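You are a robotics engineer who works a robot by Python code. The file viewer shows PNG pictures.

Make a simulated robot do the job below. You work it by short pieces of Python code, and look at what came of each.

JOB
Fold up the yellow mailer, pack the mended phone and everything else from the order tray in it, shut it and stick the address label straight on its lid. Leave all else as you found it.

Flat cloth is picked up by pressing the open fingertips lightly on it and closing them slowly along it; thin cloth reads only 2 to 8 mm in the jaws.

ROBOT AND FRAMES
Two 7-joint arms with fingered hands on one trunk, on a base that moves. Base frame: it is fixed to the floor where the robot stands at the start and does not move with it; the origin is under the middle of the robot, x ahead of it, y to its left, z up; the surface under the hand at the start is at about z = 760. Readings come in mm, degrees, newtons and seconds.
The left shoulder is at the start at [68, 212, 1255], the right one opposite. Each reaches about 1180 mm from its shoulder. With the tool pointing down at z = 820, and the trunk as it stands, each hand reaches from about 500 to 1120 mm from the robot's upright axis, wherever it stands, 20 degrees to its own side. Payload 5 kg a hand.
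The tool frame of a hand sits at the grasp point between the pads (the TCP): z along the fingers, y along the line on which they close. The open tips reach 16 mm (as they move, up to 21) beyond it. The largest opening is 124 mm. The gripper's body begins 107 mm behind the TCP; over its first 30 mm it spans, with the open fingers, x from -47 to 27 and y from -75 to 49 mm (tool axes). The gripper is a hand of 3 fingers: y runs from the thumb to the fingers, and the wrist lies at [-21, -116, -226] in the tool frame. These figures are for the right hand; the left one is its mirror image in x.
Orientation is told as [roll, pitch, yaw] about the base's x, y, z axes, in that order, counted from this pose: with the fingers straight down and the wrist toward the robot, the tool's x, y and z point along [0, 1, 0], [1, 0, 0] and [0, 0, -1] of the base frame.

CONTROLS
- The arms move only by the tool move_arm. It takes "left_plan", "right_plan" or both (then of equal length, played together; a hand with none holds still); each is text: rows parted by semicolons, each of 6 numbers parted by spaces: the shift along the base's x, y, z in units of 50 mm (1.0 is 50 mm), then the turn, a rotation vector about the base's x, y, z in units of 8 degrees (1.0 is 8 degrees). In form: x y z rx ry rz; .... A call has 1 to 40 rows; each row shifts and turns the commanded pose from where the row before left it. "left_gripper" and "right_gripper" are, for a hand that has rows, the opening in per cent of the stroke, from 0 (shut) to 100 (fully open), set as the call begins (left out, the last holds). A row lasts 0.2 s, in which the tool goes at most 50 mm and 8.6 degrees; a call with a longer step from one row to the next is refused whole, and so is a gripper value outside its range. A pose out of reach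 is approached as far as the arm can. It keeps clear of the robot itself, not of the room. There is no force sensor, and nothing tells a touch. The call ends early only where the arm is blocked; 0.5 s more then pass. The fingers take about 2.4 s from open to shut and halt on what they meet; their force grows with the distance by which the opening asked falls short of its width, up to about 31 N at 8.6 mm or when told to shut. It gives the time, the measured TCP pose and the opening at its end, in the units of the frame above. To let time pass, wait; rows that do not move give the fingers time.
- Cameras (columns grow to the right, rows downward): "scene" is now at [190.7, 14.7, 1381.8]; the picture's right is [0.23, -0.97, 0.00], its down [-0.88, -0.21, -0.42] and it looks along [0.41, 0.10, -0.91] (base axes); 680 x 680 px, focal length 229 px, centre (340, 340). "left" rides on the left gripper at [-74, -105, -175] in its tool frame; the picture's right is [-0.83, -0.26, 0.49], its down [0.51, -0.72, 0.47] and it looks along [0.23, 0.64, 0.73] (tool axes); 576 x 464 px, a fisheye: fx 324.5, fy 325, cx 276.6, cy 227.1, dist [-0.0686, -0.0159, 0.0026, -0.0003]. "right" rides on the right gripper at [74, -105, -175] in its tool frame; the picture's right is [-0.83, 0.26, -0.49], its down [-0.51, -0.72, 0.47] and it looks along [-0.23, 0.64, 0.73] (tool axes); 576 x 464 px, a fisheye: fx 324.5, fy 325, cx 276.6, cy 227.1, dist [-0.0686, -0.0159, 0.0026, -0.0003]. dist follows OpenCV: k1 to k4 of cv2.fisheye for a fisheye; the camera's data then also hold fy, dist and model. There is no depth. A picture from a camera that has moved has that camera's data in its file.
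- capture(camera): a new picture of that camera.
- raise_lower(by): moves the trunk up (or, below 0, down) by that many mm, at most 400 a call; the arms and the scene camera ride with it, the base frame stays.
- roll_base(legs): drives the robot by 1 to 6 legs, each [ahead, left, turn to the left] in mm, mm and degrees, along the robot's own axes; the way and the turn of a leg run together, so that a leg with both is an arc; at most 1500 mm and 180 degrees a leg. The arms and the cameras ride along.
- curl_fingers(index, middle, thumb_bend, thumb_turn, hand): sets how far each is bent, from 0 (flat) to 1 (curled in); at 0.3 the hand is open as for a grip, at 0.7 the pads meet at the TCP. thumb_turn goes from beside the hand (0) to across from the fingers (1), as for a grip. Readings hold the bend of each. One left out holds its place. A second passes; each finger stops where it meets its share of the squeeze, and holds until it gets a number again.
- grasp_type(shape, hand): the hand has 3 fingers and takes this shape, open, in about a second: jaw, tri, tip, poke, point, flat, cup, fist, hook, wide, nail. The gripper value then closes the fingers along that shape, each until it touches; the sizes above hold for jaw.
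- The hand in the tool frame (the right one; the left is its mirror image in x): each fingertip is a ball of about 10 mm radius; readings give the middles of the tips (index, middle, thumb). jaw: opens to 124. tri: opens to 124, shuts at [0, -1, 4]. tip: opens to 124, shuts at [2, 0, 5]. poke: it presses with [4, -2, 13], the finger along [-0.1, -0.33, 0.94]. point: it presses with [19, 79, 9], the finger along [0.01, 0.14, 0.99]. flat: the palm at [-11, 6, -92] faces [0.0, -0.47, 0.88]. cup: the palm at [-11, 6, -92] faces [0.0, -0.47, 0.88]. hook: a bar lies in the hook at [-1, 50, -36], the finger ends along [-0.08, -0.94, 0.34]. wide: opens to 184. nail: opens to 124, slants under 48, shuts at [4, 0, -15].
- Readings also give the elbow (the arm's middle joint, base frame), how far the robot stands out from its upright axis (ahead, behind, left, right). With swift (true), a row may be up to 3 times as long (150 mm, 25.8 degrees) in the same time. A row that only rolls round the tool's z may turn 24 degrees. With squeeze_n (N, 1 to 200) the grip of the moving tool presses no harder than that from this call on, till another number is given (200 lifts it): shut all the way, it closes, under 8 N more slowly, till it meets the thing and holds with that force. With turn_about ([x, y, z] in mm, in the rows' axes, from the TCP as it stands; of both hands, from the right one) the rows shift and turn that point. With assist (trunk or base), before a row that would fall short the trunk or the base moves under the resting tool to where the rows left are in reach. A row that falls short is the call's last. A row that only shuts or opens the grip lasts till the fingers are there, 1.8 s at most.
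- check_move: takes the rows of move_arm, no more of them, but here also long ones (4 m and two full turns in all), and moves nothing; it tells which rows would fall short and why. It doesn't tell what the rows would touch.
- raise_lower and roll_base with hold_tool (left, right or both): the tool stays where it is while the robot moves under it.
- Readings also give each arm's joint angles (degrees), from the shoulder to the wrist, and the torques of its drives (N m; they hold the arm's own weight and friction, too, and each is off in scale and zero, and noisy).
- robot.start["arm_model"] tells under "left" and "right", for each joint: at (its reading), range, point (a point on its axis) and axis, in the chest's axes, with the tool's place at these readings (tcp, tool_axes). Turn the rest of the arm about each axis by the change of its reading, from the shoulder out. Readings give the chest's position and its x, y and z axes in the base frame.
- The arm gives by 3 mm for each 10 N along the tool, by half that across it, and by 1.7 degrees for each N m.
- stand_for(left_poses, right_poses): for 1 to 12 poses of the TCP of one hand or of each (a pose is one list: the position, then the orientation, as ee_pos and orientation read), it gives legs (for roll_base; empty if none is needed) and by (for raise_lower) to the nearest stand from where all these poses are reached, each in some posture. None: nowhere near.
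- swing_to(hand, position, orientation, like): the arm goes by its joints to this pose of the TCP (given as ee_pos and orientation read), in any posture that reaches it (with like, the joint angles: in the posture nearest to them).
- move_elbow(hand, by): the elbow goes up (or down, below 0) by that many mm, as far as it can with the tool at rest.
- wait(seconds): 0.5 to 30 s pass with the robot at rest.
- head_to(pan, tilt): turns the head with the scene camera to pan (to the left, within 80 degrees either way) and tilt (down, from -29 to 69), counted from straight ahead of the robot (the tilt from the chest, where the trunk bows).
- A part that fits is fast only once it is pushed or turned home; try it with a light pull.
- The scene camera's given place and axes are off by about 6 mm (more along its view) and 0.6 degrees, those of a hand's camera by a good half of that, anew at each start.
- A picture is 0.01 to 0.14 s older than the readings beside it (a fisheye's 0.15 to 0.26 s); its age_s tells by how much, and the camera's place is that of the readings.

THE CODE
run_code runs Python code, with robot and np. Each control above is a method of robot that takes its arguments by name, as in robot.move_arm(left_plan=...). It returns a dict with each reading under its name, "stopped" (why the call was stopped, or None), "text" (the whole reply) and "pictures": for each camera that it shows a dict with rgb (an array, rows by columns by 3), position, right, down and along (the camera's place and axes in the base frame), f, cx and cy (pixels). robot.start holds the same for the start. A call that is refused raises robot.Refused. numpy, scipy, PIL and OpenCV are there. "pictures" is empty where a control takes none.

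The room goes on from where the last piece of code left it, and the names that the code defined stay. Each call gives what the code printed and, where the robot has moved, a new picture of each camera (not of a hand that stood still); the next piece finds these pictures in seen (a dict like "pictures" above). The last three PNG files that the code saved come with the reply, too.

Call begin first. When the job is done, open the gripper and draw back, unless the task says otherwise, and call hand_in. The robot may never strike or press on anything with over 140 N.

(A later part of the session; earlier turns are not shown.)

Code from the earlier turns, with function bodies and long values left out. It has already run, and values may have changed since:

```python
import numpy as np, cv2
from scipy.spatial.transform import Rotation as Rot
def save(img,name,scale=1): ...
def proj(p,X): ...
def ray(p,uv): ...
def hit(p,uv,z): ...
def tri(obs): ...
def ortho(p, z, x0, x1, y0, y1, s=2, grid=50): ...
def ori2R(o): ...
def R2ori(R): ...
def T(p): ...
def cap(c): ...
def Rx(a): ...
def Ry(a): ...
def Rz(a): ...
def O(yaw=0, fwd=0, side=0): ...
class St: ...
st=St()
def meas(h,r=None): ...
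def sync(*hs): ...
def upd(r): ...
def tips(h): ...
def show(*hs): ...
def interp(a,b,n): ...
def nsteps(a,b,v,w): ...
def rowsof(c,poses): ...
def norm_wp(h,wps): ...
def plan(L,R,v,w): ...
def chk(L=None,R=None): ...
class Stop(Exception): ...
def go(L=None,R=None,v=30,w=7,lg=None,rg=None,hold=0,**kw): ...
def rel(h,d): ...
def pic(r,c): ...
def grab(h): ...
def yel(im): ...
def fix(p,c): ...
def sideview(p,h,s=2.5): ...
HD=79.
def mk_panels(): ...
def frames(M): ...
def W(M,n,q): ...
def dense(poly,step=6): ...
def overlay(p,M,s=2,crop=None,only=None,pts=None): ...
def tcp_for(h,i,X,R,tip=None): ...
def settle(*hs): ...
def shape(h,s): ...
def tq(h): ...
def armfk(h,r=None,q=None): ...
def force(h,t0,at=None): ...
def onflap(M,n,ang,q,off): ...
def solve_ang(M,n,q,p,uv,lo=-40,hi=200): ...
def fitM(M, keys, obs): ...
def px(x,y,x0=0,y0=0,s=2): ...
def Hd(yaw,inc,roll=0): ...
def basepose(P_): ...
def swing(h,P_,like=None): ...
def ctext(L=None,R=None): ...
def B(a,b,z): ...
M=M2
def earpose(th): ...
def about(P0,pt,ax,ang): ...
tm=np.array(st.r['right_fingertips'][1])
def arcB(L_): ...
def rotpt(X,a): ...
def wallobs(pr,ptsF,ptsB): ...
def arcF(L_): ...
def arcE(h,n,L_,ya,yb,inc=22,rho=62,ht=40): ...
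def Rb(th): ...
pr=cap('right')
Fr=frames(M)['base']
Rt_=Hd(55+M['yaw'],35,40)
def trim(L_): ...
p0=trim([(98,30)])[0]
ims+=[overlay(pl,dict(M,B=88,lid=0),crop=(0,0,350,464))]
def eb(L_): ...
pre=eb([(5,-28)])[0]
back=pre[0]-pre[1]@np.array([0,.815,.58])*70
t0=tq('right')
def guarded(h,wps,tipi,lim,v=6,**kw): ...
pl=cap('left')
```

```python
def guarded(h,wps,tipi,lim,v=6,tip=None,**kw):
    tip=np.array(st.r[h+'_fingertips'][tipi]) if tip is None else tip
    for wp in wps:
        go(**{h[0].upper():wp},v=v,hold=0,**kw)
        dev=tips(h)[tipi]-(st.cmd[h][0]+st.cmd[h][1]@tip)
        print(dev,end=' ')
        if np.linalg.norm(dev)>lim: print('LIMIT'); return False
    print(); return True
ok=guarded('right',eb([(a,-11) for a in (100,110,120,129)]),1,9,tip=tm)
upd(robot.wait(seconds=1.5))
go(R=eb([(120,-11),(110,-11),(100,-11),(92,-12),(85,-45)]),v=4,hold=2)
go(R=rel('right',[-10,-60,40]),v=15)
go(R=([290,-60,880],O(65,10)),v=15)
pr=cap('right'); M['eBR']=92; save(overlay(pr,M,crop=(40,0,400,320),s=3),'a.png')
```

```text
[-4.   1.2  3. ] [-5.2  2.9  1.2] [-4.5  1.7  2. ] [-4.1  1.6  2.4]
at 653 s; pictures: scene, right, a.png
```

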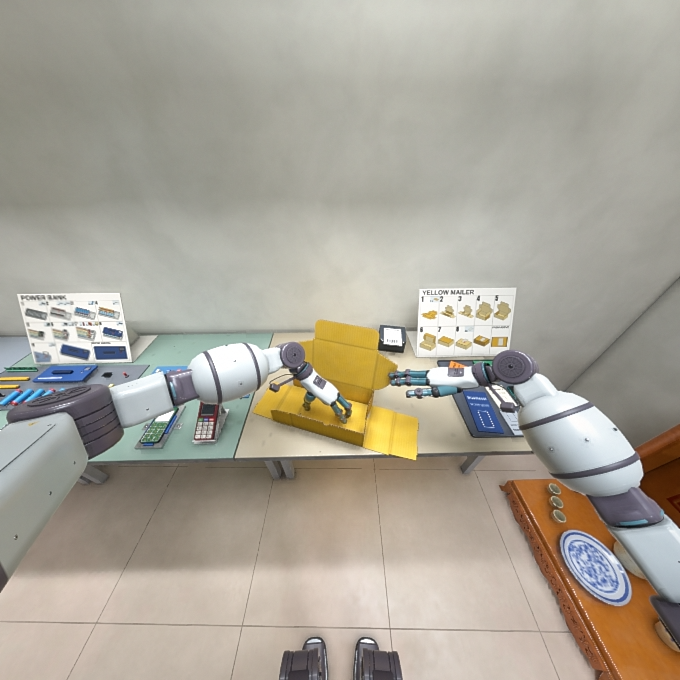

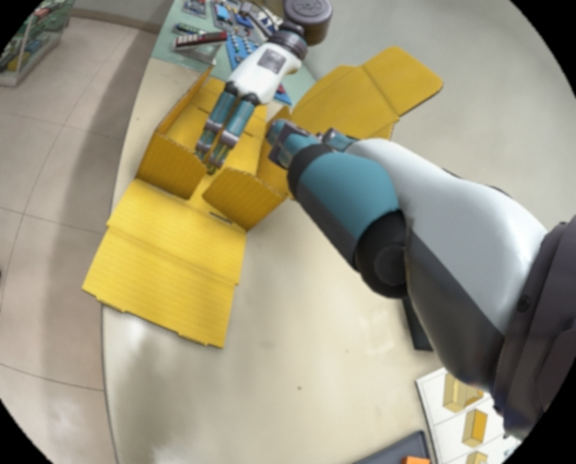

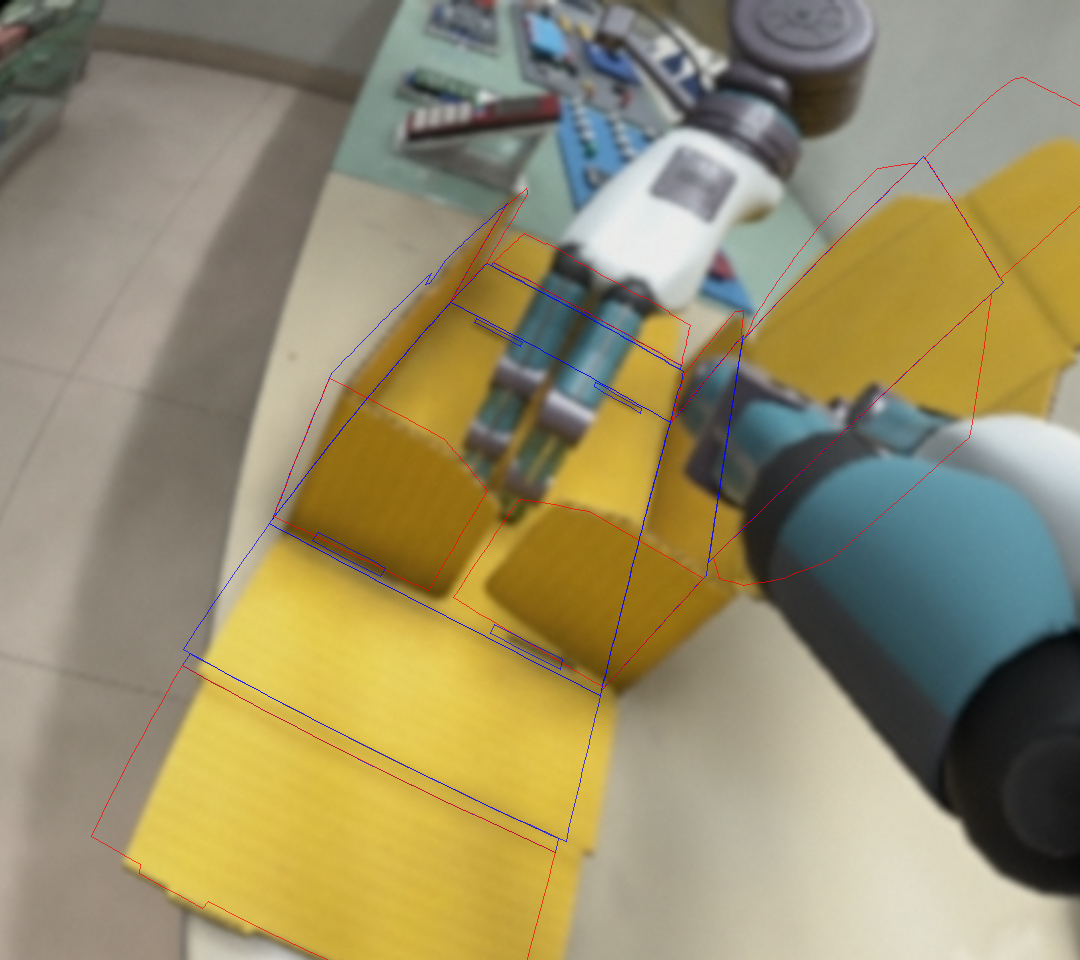

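```python
pl=cap('left')
M.update(B=80,eBR=100)
o3=lambda x,y: px(x,y,40,0,3)
fitM(M,['u','v','yaw','F','B','eFR','eBR','lid'],[(pl,'base',(-59,117),(393,373)),(pl,'base',(-26,117),(344,393)),(pl,'base',(26,117),(274,420)),(pl,'base',(59,117),(236,430)),(pr,'IR',(74,-284),(222,348)),(pr,'IR',(-74,-284),o3(125,860)),(pr,'SR',(79,-201),o3(592,853)),(pr,'eBR',(81,-194),o3(486,588)),(pr,'B',(156,-120),o3(738,592)),(pr,'eFR',(-81,-194),o3(443,597)),(pr,'F',(-156,-120),o3(345,390)),(pr,'tuck',(379,-102),(441,85)),(pr,'lid',(310,-109),(399,119))])
def Rb(th): return Hd(100+M['yaw'],18,140)
go(R=[rel('right',[30,-50,0]),tcp_for('right',1,onflap(M,'B',80,(141,-200),-30),Rb(80),tm)],v=15)
go(R=arcB([(80,-80,-20)]),v=12); settle('right'); tm=np.array(st.r['right_fingertips'][1])
guarded('right',arcB([(a,-80,-11) for a in (82,87,92,95)]),1,7,tip=tm,v=4)
pr=cap('right'); ims=[overlay(pr,dict(M,B=92),crop=(0,100,476,400))]
upd(robot.wait(seconds=25))
go(R=arcB([(a,-80,-11) for a in (90,85,80)]+[(80,-80,-18)]),v=1.5,hold=2)
pr=cap('right'); ims+=[overlay(pr,dict(M,B=85),crop=(0,100,476,400))]
save(np.vstack(ims),'a.png')
```

```text
{'u': 315.1, 'v': 234.8, 'yaw': -17.4, 'F': 91.2, 'B': 82.4, 'eFR': 96.5, 'eBR': 99.6, 'lid': -7.4} res [ 0.4 -2.7  0.2  1.3 -0.5  1.4 -0.6  2.6 -0.9  1.2 -1.6  1.4 -0.1 -0.2 -0.3 -0.2  0.1  0.5  1.2  0.3  0.6 -0.7  3.6 -0.6 -2.  -0.8]
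[ 0.4 -1.2 -0.6] [ 0.2 -0.6 -2.1] [-0.4 -0.7  0.5] [ 4.1 -0.4 -1.1]
at 697 s; pictures: scene, right, a.png
```

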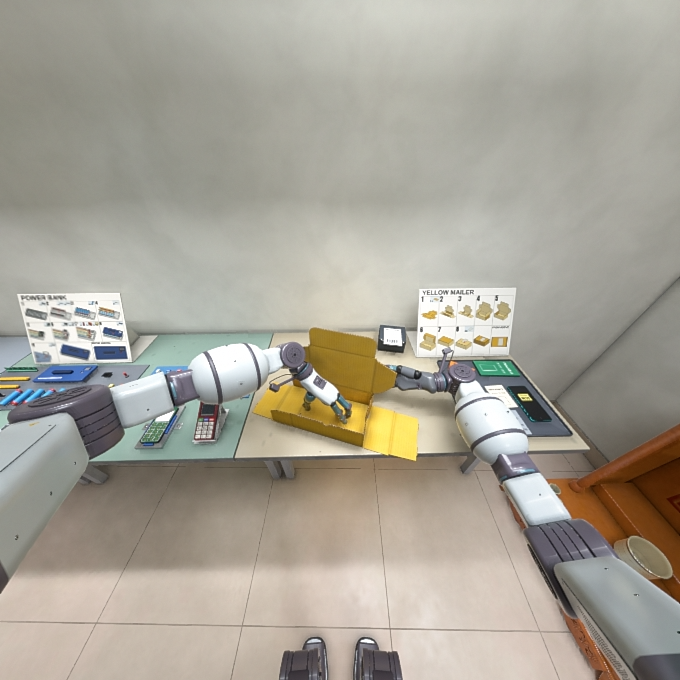

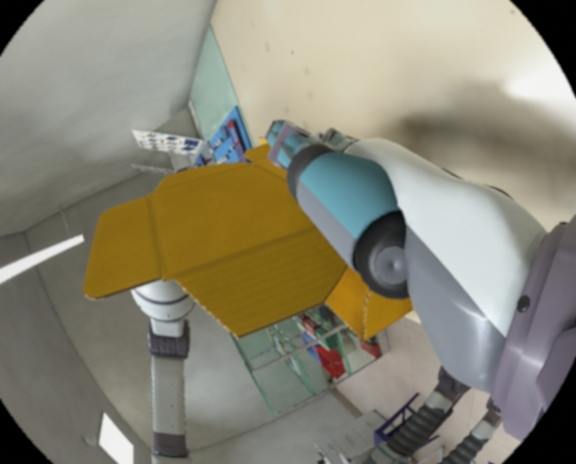

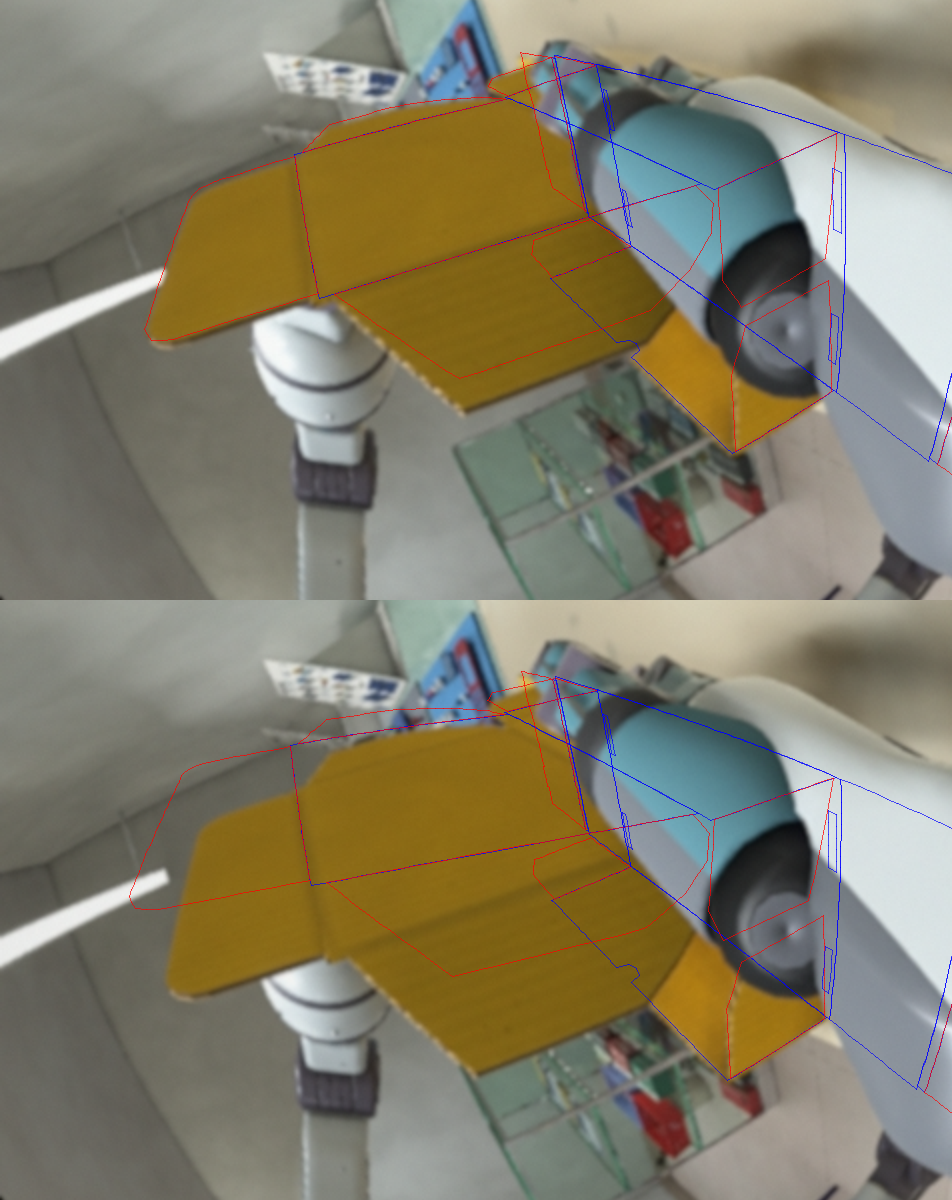

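```python
M.update(B=92,lid=-6,wR=10)
go(R=[rel('right',[-5,-140,20])],L=[rel('left',[0,0,12]),rel('left',[0,0,25])],v=12)
go(L=[(B(-12,131,795),O(-90+M['yaw'],0)),(B(-12,131,781),None),(B(-12,131,768),None)],v=10,hold=1)
go(R=([330,-100,880],O(70,10)),v=15)
show()
pl=cap('left'); pr=cap('right')
save(overlay(pl,M,crop=(60,0,460,400),s=3),'a.png'); save(overlay(pr,M,crop=(40,0,440,360),s=3),'b.png')
```

```text
left pos [343.5 363.5 776.8] err [0.6 0.1 8.8] rerr [-1.6 -0.  -0.2] gap 111.7 tips [[314.3, 297.9, 774.1], [336.8, 290.6, 773.9], [363.4, 429.7, 773.3]] q [76.3, 42.6, -80.4, 81.8, 108.0, -63.6, -82.2] elb [  57.4  723.4 1127.6]
right pos [ 330.9 -101.   880.1] err [ 0.9 -1.   0.1] rerr [-0.2  0.2 -0.1] gap 119.3 tips [[353.5, 9.9, 929.8], [388.5, 11.7, 926.2], [303.3, -29.1, 949.4]] q [35.2, 41.8, -9.3, 96.5, 83.7, -79.4, -56.6] elb [-131.3 -312.9  987.4]
at 710 s; pictures: scene, right, left, a.png, b.png
```

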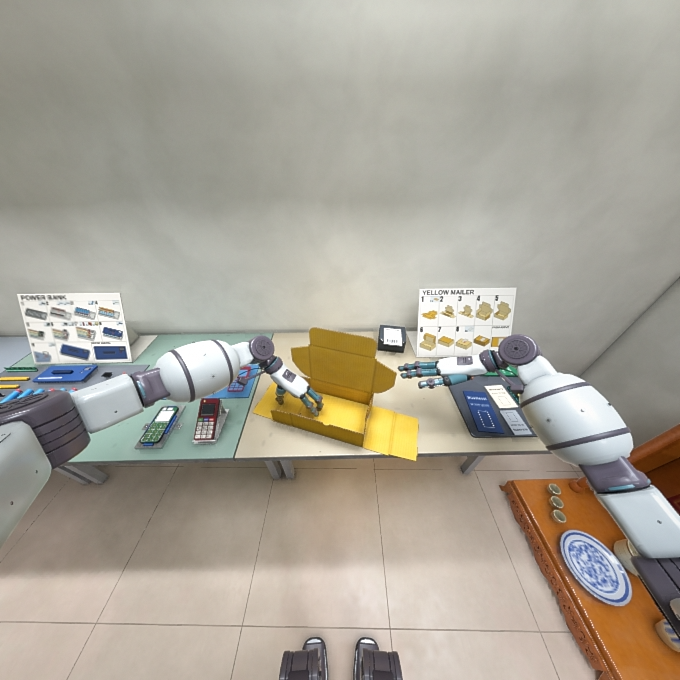

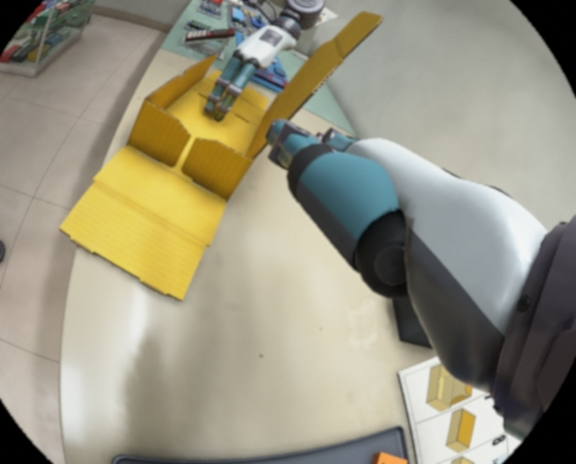

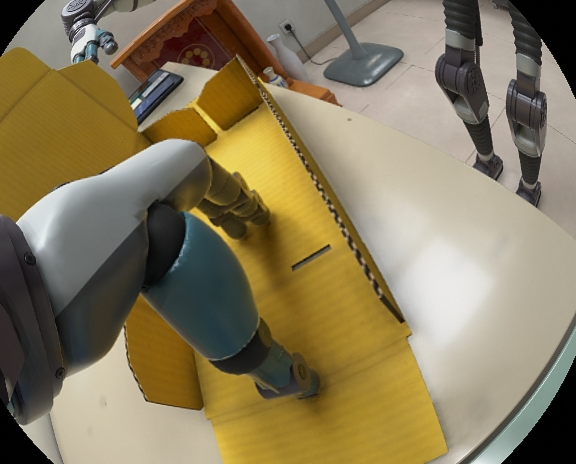

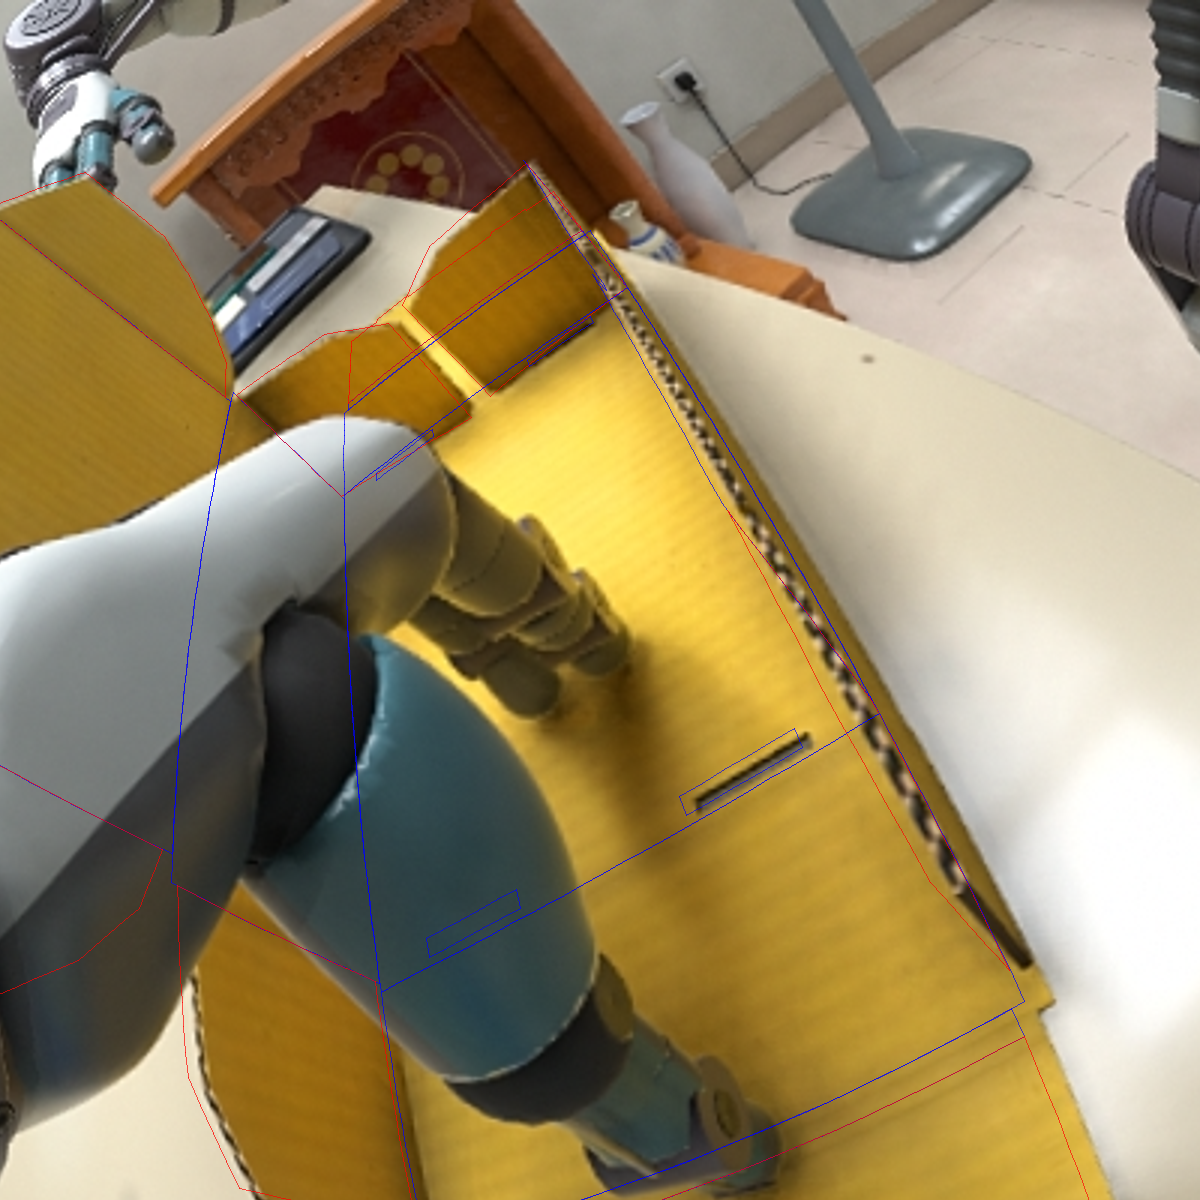

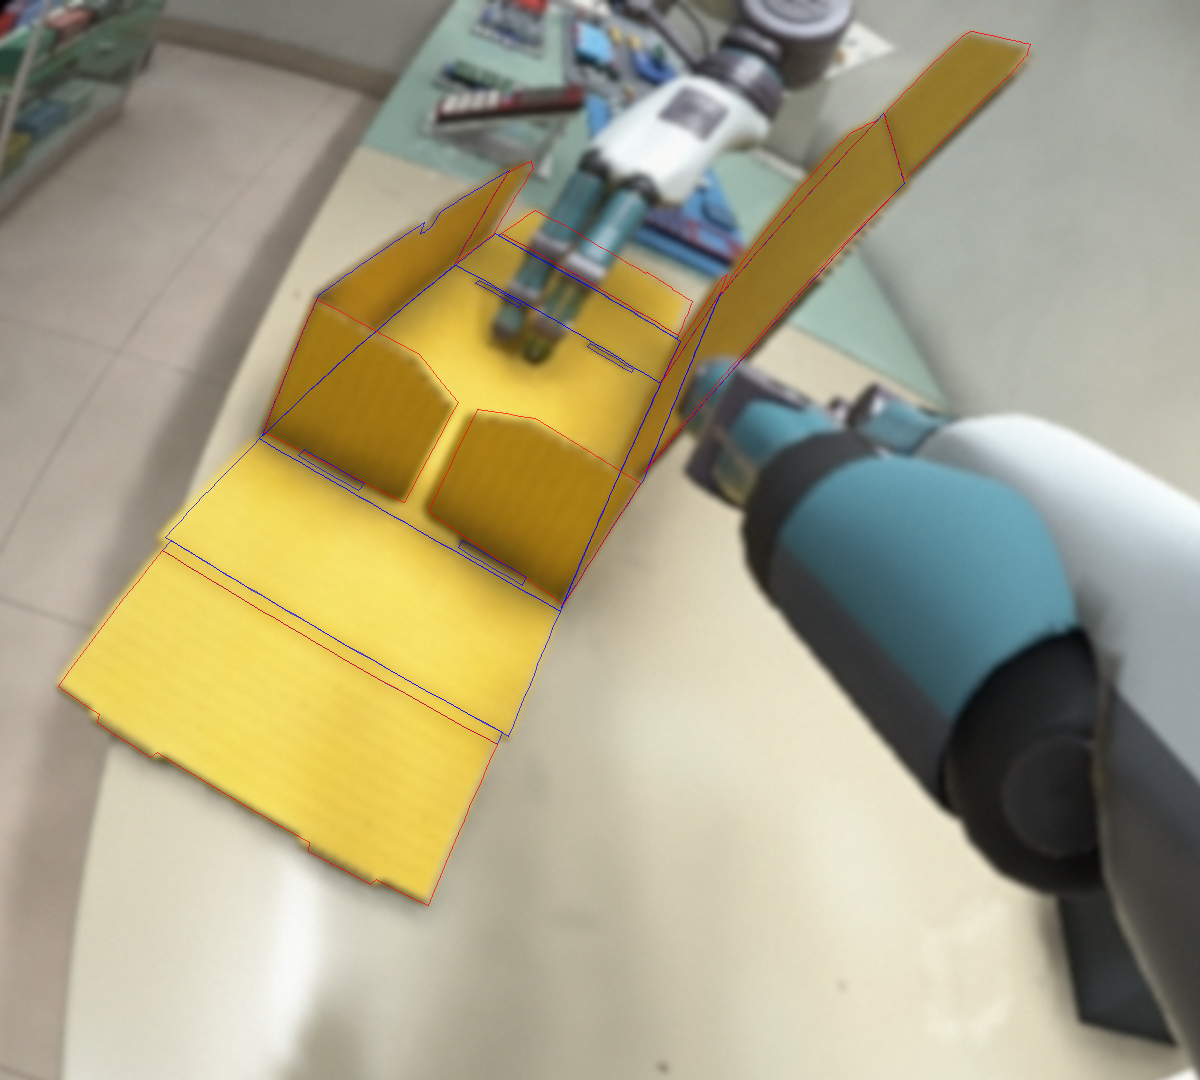

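```python
Rt_=Hd(35+M['yaw'],45,0)
def trim(L_): return [tcp_for('right',1,onflap(M,'B',a,(143,-55),o),Rt_,tm) for a,o in L_]
p0=trim([(92,30)])[0]
go(R=[([230,-40,930],O(40,10)),(p0[0]+[-30,-20,70],Rt_),p0],v=18); settle('right'); tm=np.array(st.r['right_fingertips'][1])
go(R=trim([(92,14),(88,11)]),v=2,hold=3); print(tips('right')[1]-onflap(M,'B',88,(143,-55),11))
go(R=trim([(92,30)])+[(p0[0]+[-20,-10,60],Rt_)],v=10)
Rt2=Hd(10+M['yaw'],80,0)
def trimF(L_): return [tcp_for('right',1,onflap(M,'F',a,(-148,-65),o),Rt2,tm) for a,o in L_]
p0=trimF([(91,28)])[0]
go(R=[(p0[0]+[0,0,50],Rt2),p0],v=15); settle('right'); tm=np.array(st.r['right_fingertips'][1])
go(R=trimF([(91,15),(88.5,12)]),v=2,hold=3); print(tips('right')[1]-onflap(M,'F',88.5,(-148,-65),12))
go(R=[p0,(p0[0]+[0,0,50],Rt2)],v=10)
go(R=[([250,-30,930],O(40,0)),([320,-100,880],O(70,10))],v=20)
M.update(F=88,B=88)
pl=cap('left'); pr=cap('right')
save(np.hstack([overlay(pl,M,crop=(60,0,420,360),s=2),overlay(pr,M,crop=(40,0,440,360),s=2)]),'b.png')
```

```text
STOPPED stopped in row 15 (right hand): the arm was blocked; the commanded pose is now the measured one
right pos [223.9 142.8 841.5] err [ 2.7 -0.1 29.1] rerr [ -1.1 -10.9  -3.3] gap 0.0 tips [[330.4, 195.7, 869.8], [359.7, 164.3, 876.6], [276.9, 212.4, 896.9]] q [24.5, 22.1, -31.2, 127.9, 4.8, -87.0, 23.9] elb [-186.9 -162.4  878.3]
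Traceback (most recent call last):
  File "code63", line 6, in <module>
    go(R=trim([(92,14),(88,11)]),v=2,hold=3); print(tips('right')[1]-onflap(M,'B',88,(143,-55),11))
    ~~^^^^^^^^^^^^^^^^^^^^^^^^^^^^^^^^^^^^^^
Stop: stopped in row 15 (right hand): the arm was blocked; the commanded pose is now the measured one
at 722 s; pictures: scene, right, left
```

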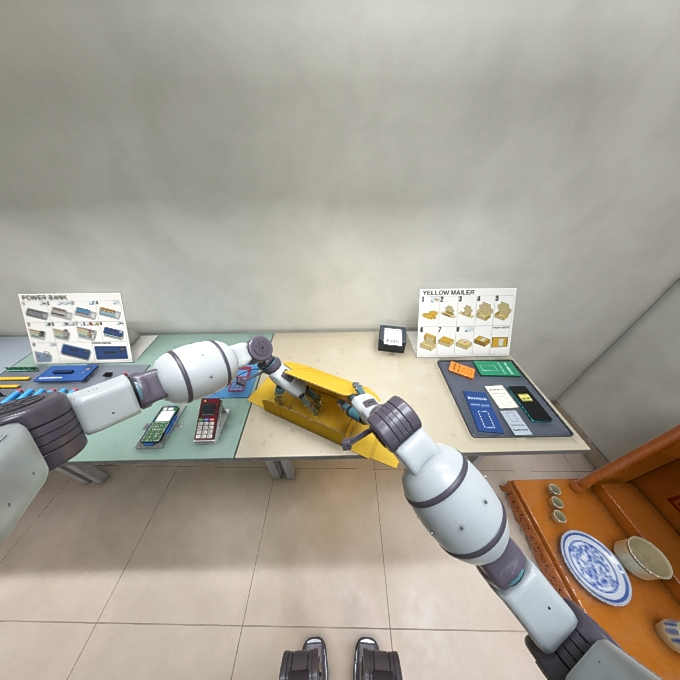

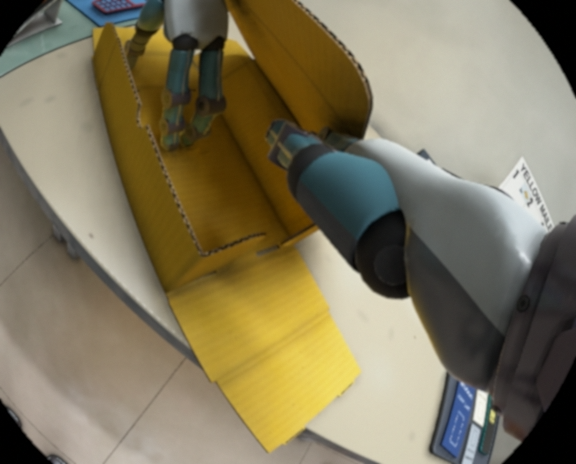

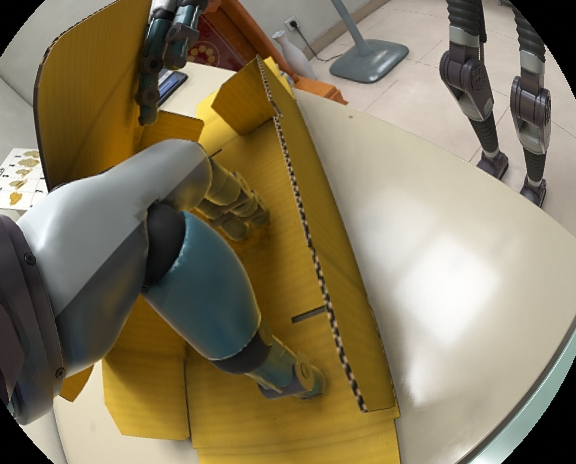

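```python
pl=cap('left'); pr=cap('right'); sc=cap('scene')
save(np.hstack([overlay(pl,None,crop=(0,0,330,464)),overlay(pr,None,crop=(80,0,480,464))]),'a.png')
save(overlay(sc,None,crop=(230,320,430,480),s=6),'b.png')
show(); print(tq('right'))
```

```text
left pos [346.3 367.7 776.8] err [3.5 4.3 8.8] rerr [-2.  -0.8  0.7] gap 111.9 tips [[318.2, 301.7, 774.2], [339.9, 295.1, 772.8], [361.5, 435.9, 772.5]] q [75.8, 43.1, -80.0, 82.0, 107.9, -62.6, -82.3] elb [  50.9  724.8 1130.8]
right pos [223.9 142.8 841.5] err [0. 0. 0.] rerr [0. 0. 0.] gap 0.0 tips [[330.4, 195.7, 869.8], [359.7, 164.3, 876.6], [276.9, 212.4, 896.9]] q [24.5, 22.1, -31.2, 127.9, 4.8, -87.0, 23.9] elb [-186.9 -162.4  878.3]
[ 7.6  1.5 -0.4  4.7  3.6 -0.6  1. ]
at 724 s; pictures: a.png, b.png
```

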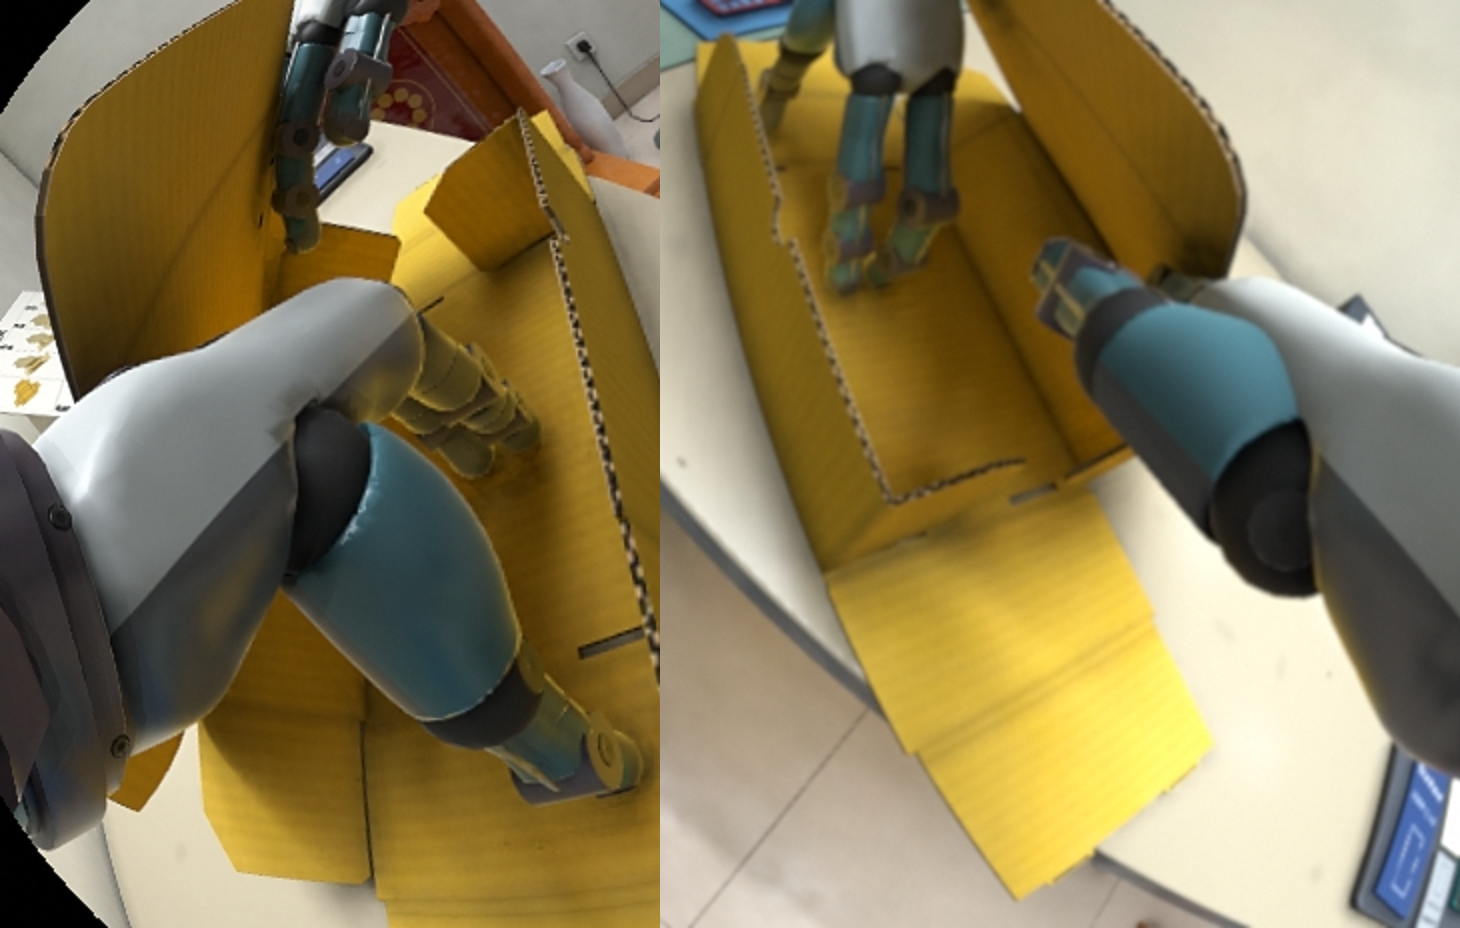

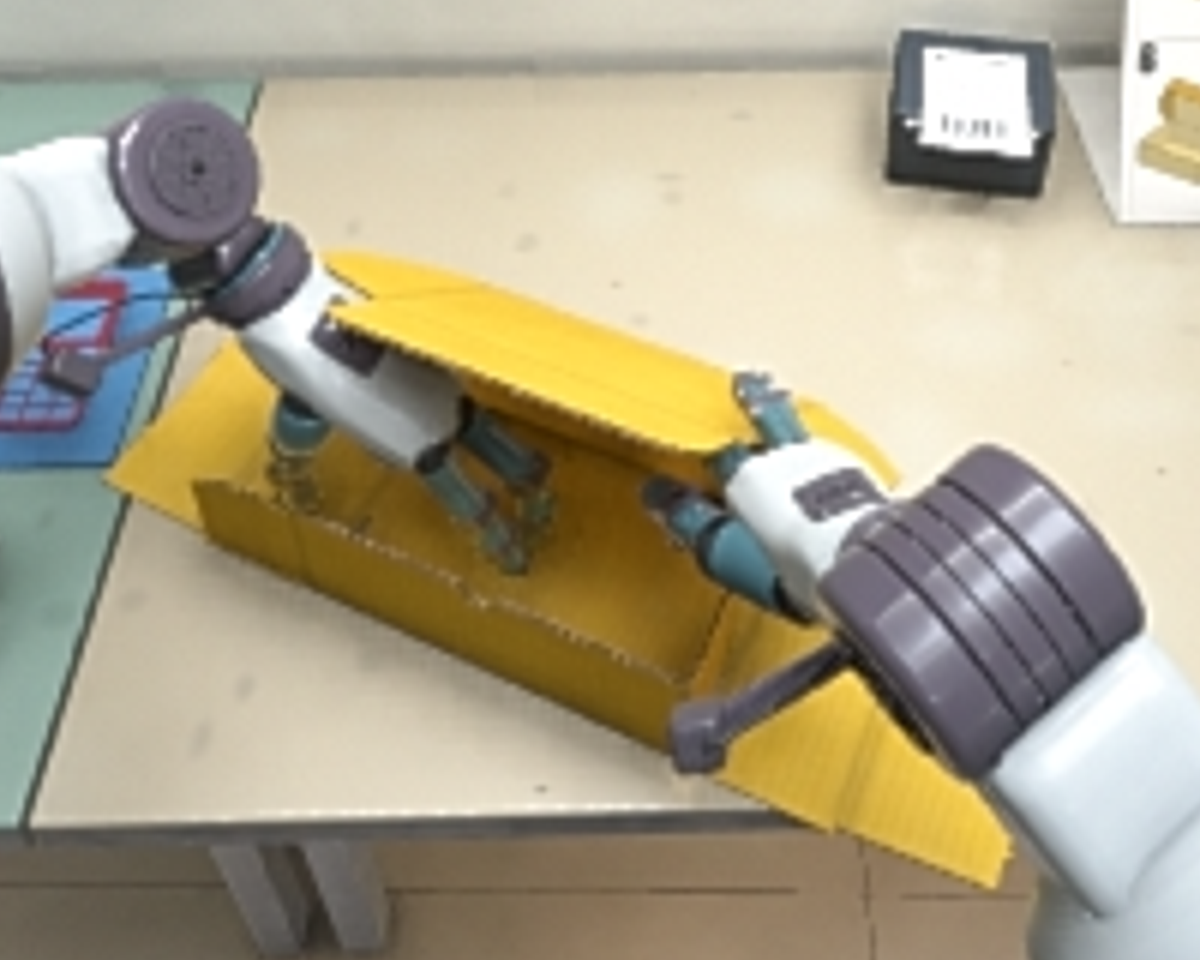

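```python
d=st.cmd['right'][1]@np.array([0,.815,.58]); print(d)
go(R=[rel('right',-d*15+[0,0,10]),rel('right',-d*50+[-5,-25,20]),rel('right',-d*90+[-15,-70,25])],v=6,hold=2)
show('right')
```

```text
[ 0.8  0.2 -0.6]
right pos [131.4  58.2 904.6] err [ -4.9  -0.3 -13.2] rerr [1.6 5.2 1.6] gap 0.0 tips [[244.0, 102.6, 925.5], [261.2, 80.9, 918.0], [187.4, 127.8, 957.1]] q [17.2, 31.2, -18.9, 143.1, 20.0, -95.7, 23.0] elb [-239.  -236.9  907.1]
at 733 s; pictures: scene, right, left
```

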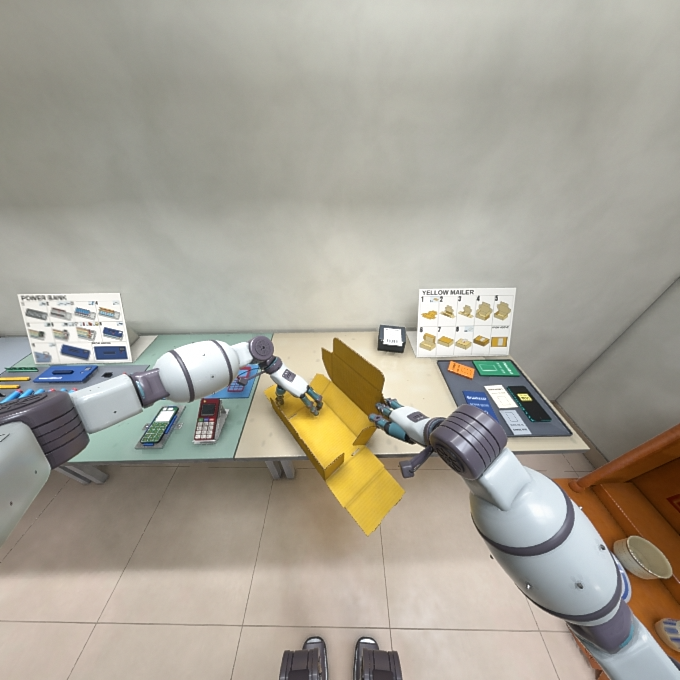

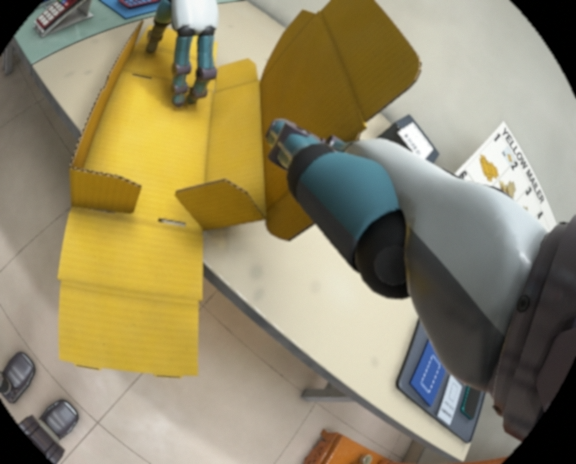

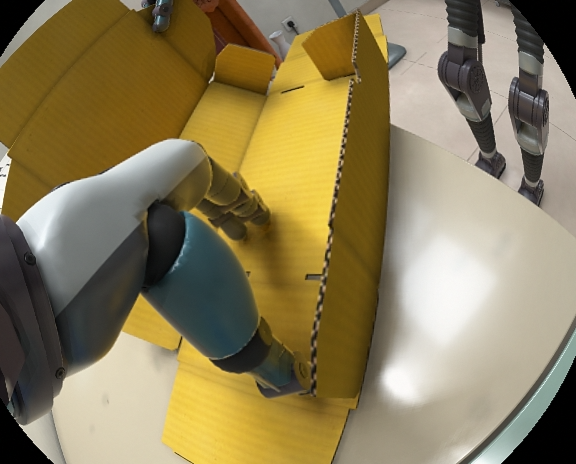

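```python
pl=cap('left'); pr=cap('right'); sc=cap('scene')
save(np.hstack([overlay(pl,None,crop=(0,0,400,464)),overlay(pr,None,crop=(40,0,440,464))]),'a.png')
save(overlay(sc,None,crop=(290,320,450,470),s=7),'b.png')
show(); print(tq('right'),st.r['right_fingertips'])
```

```text
left pos [346.5 365.2 777.9] err [3.6 1.8 9.9] rerr [-1.6 -0.7  0.4] gap 110.1 tips [[318.1, 299.3, 774.9], [341.0, 292.1, 774.7], [364.6, 429.3, 774.4]] q [75.9, 42.8, -80.3, 81.9, 107.7, -62.8, -81.9] elb [  52.9  722.3 1129.8]
right pos [131.4  58.2 904.6] err [ -4.9  -0.3 -13.2] rerr [1.6 5.2 1.6] gap 0.0 tips [[244.0, 102.6, 925.5], [261.2, 80.9, 918.0], [187.4, 127.8, 957.1]] q [17.2, 31.2, -18.9, 143.1, 20.0, -95.7, 23.0] elb [-239.  -236.9  907.1]
[14.3 10.8  9.1 11.3 -0.5  1.3  0.4] [[11.7, 118.7, -29.5], [-13.7, 129.8, -22.3], [50.8, 68.9, -58.4]]
at 735 s; pictures: a.png, b.png
```

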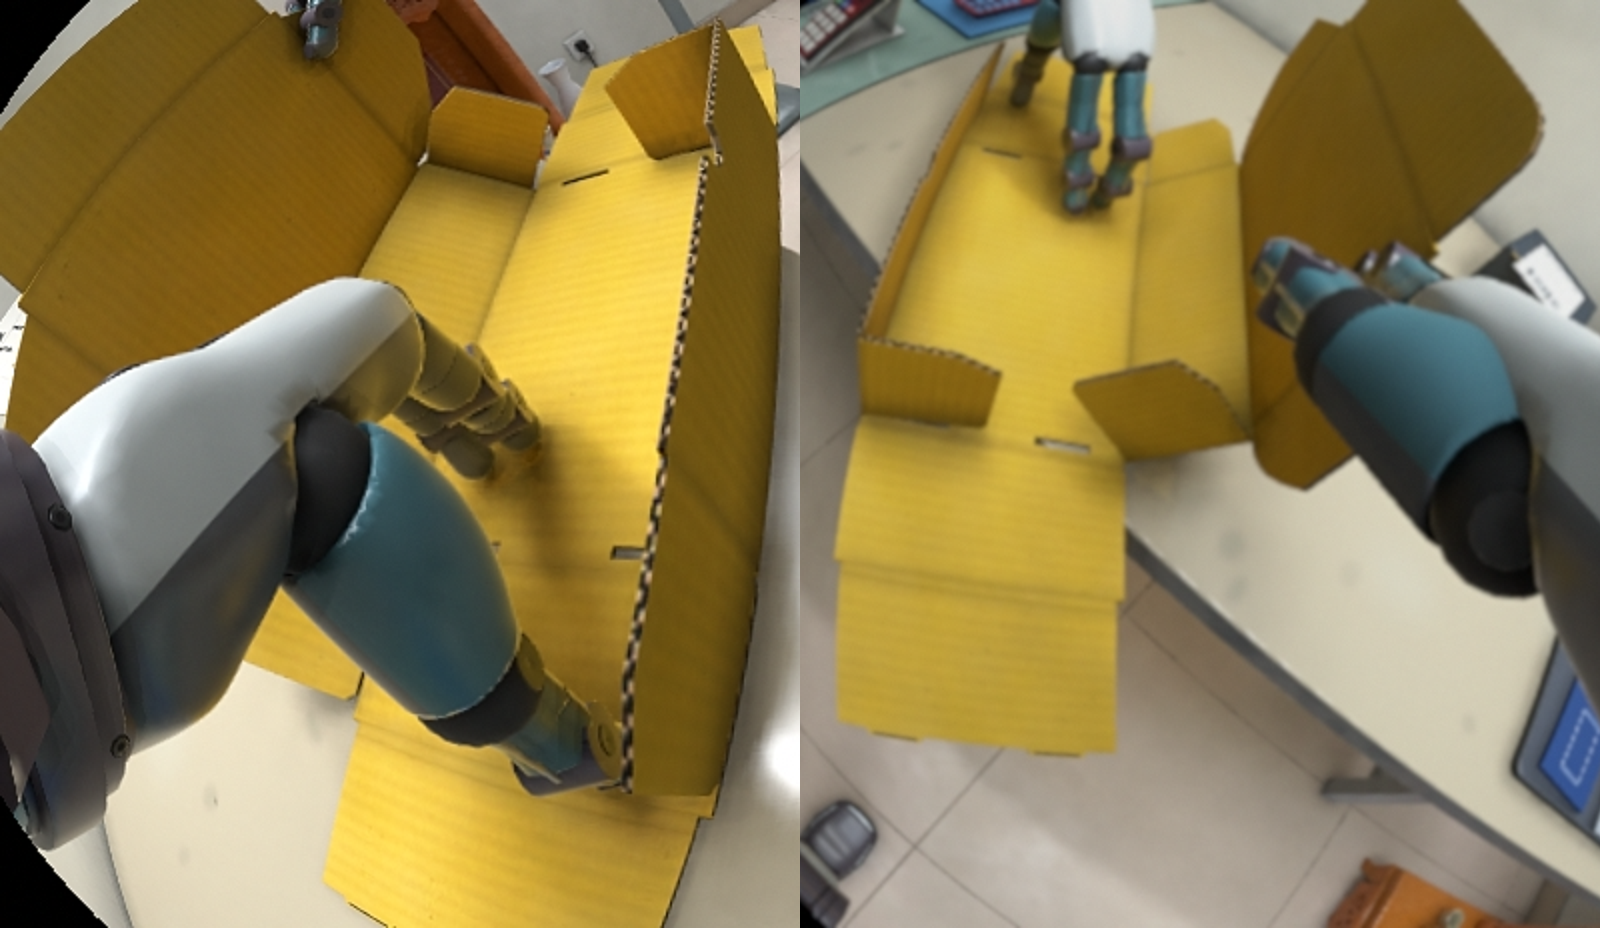

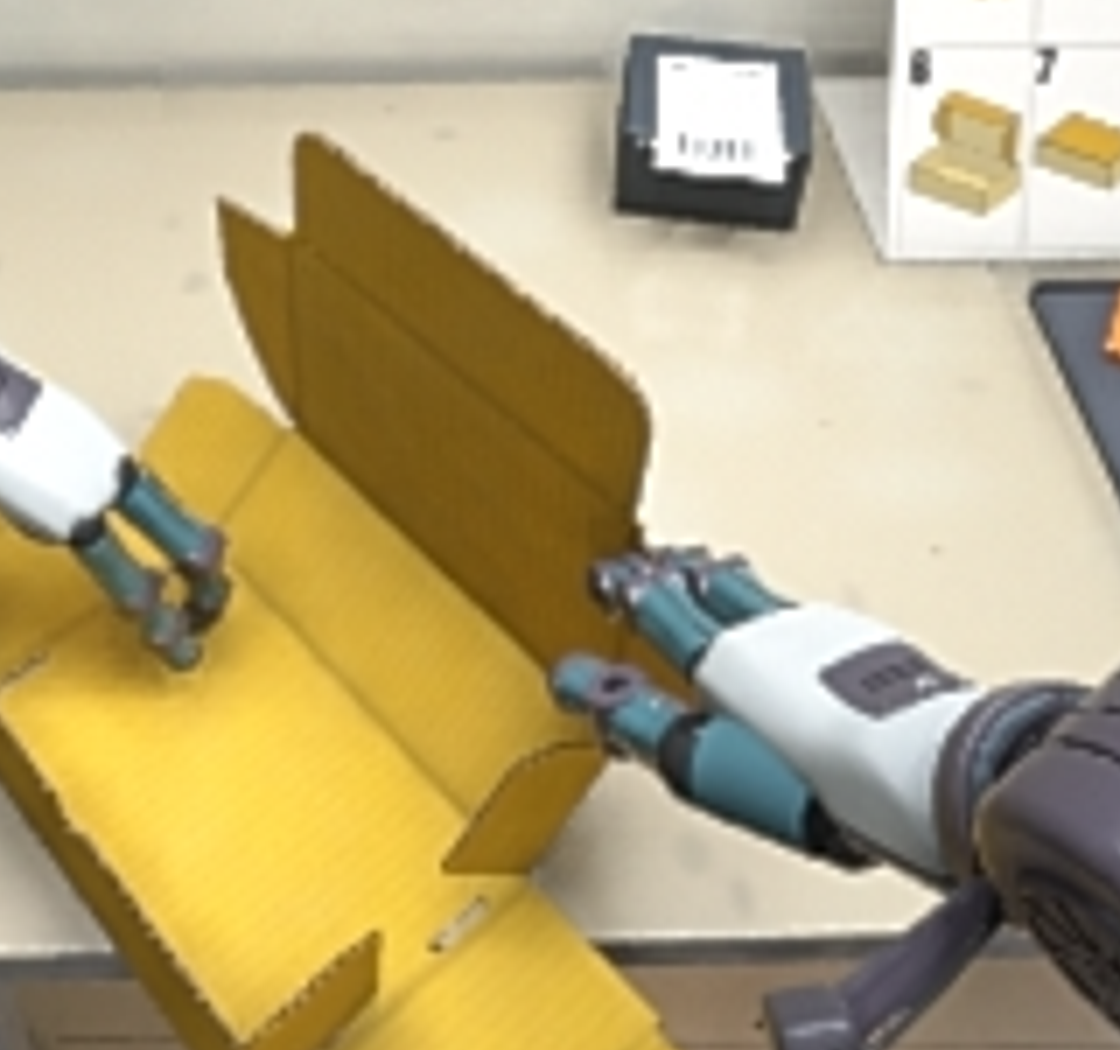

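```python
tm=np.array(st.r['right_fingertips'][1])
c=st.cmd['right']; Xt=tips('right')[1]
dh=c[1]@np.array([0,.815,.58]); axp=np.cross(dh,[0,0,1]); axp/=np.linalg.norm(axp)
wps=[tcp_for('right',1,Xt+[0,0,z],Rot.from_rotvec(axp*np.radians(a)).as_matrix()@c[1],tm) for z,a in((15,0),(35,4),(60,10),(90,16))]
ctext(R=wps)
go(R=wps[:2],v=4,w=1.5,hold=2); show('right')
save(np.hstack([overlay(cap('left'),None,crop=(0,0,400,464),s=1),overlay(cap('right'),None,crop=(40,0,440,464),s=1)]),'a.png')
```

```text
right hand would fall short: row 2, 3, 4 (row 2: joint 4 at its end (1 is at the shoulder); short by 5.0 mm and 2.0 degrees; the last pose is in reach with the trunk moved by 50.0 mm; with assist the robot looks for a place from which the rows are in reach)
right pos [131.6  60.7 901.8] err [ -2.9  -1.  -17.7] rerr [1.2 6.4 1.7] gap 119.3 tips [[242.5, 110.1, 932.9], [261.9, 82.0, 922.8], [185.2, 129.8, 957.4]] q [15.0, 31.6, -19.0, 143.8, 17.6, -92.1, 23.0] elb [-256.9 -238.4  910.9]
at 739 s; pictures: scene, right, a.png
```

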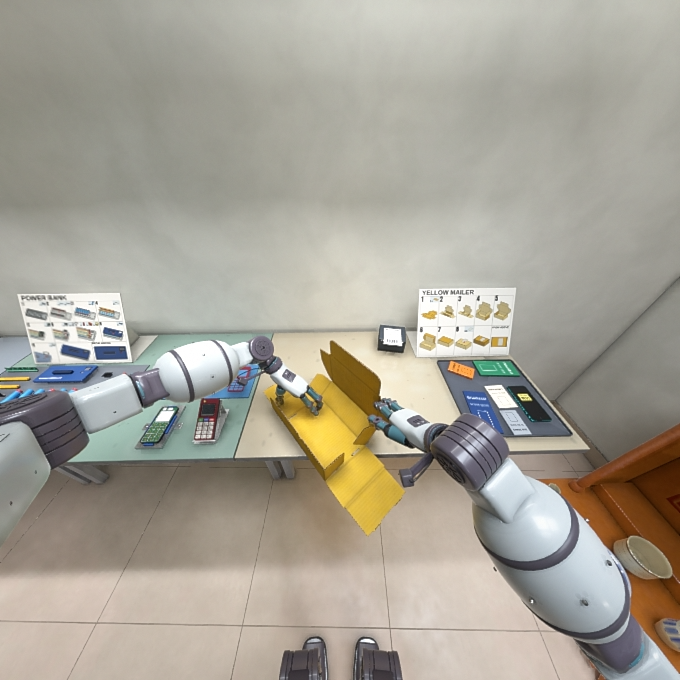

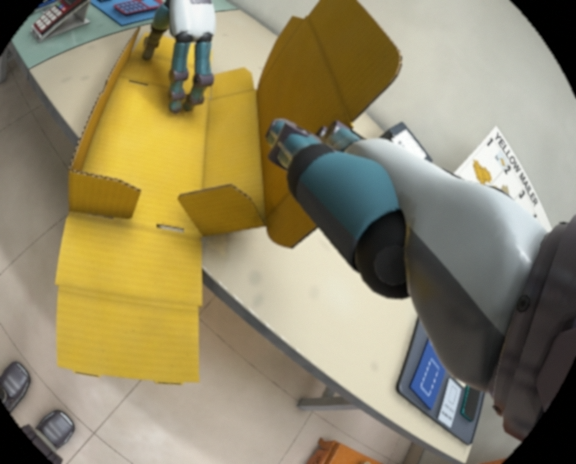

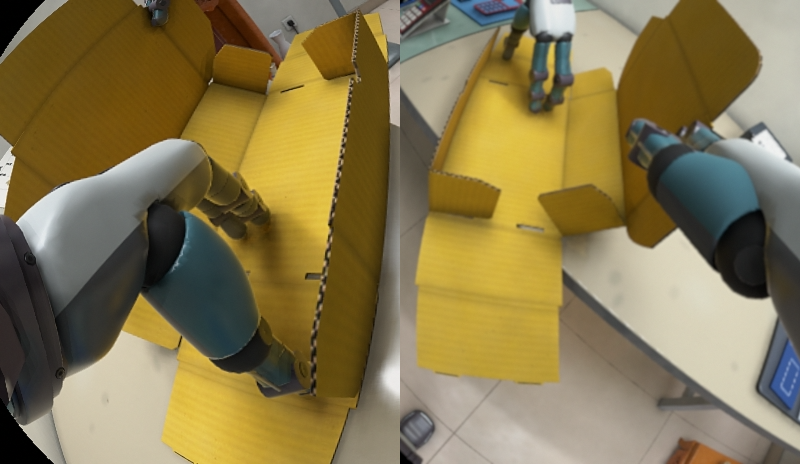

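```python
print(st.r['trunk travel left (down, up)'])
cl=st.cmd['left']
r=upd(robot.raise_lower(by=50,hold_tool='left')); print(r['stopped'],r['trunk travel left (down, up)'])
show()
save(np.hstack([overlay(cap('left'),None,crop=(0,0,400,464),s=2),overlay(cap('right'),None,crop=(40,0,440,464),s=2)]),'a.png')
```

```text
[-510.0, 54.0]
None [-560.0, 4.0]
left pos [345.2 366.3 776.7] err [2.3 2.9 8.7] rerr [-1.5 -0.5  0.6] gap 111.3 tips [[317.0, 300.3, 773.7], [339.7, 293.4, 773.5], [363.0, 432.1, 773.1]] q [65.5, 36.6, -82.8, 68.9, 111.2, -62.6, -90.0] elb [  39.3  680.7 1164.5]
right pos [130.1  62.  951.3] err [-4.4  0.3 31.8] rerr [1.2 6.5 1.9] gap 0.1 tips [[240.7, 111.3, 978.0], [260.3, 83.8, 972.1], [183.5, 131.4, 1006.7]] q [9.6, 32.0, -20.5, 139.1, 19.8, -91.3, 23.3] elb [-256.4 -241.3  966.2]
at 743 s; pictures: scene, right, a.png
```

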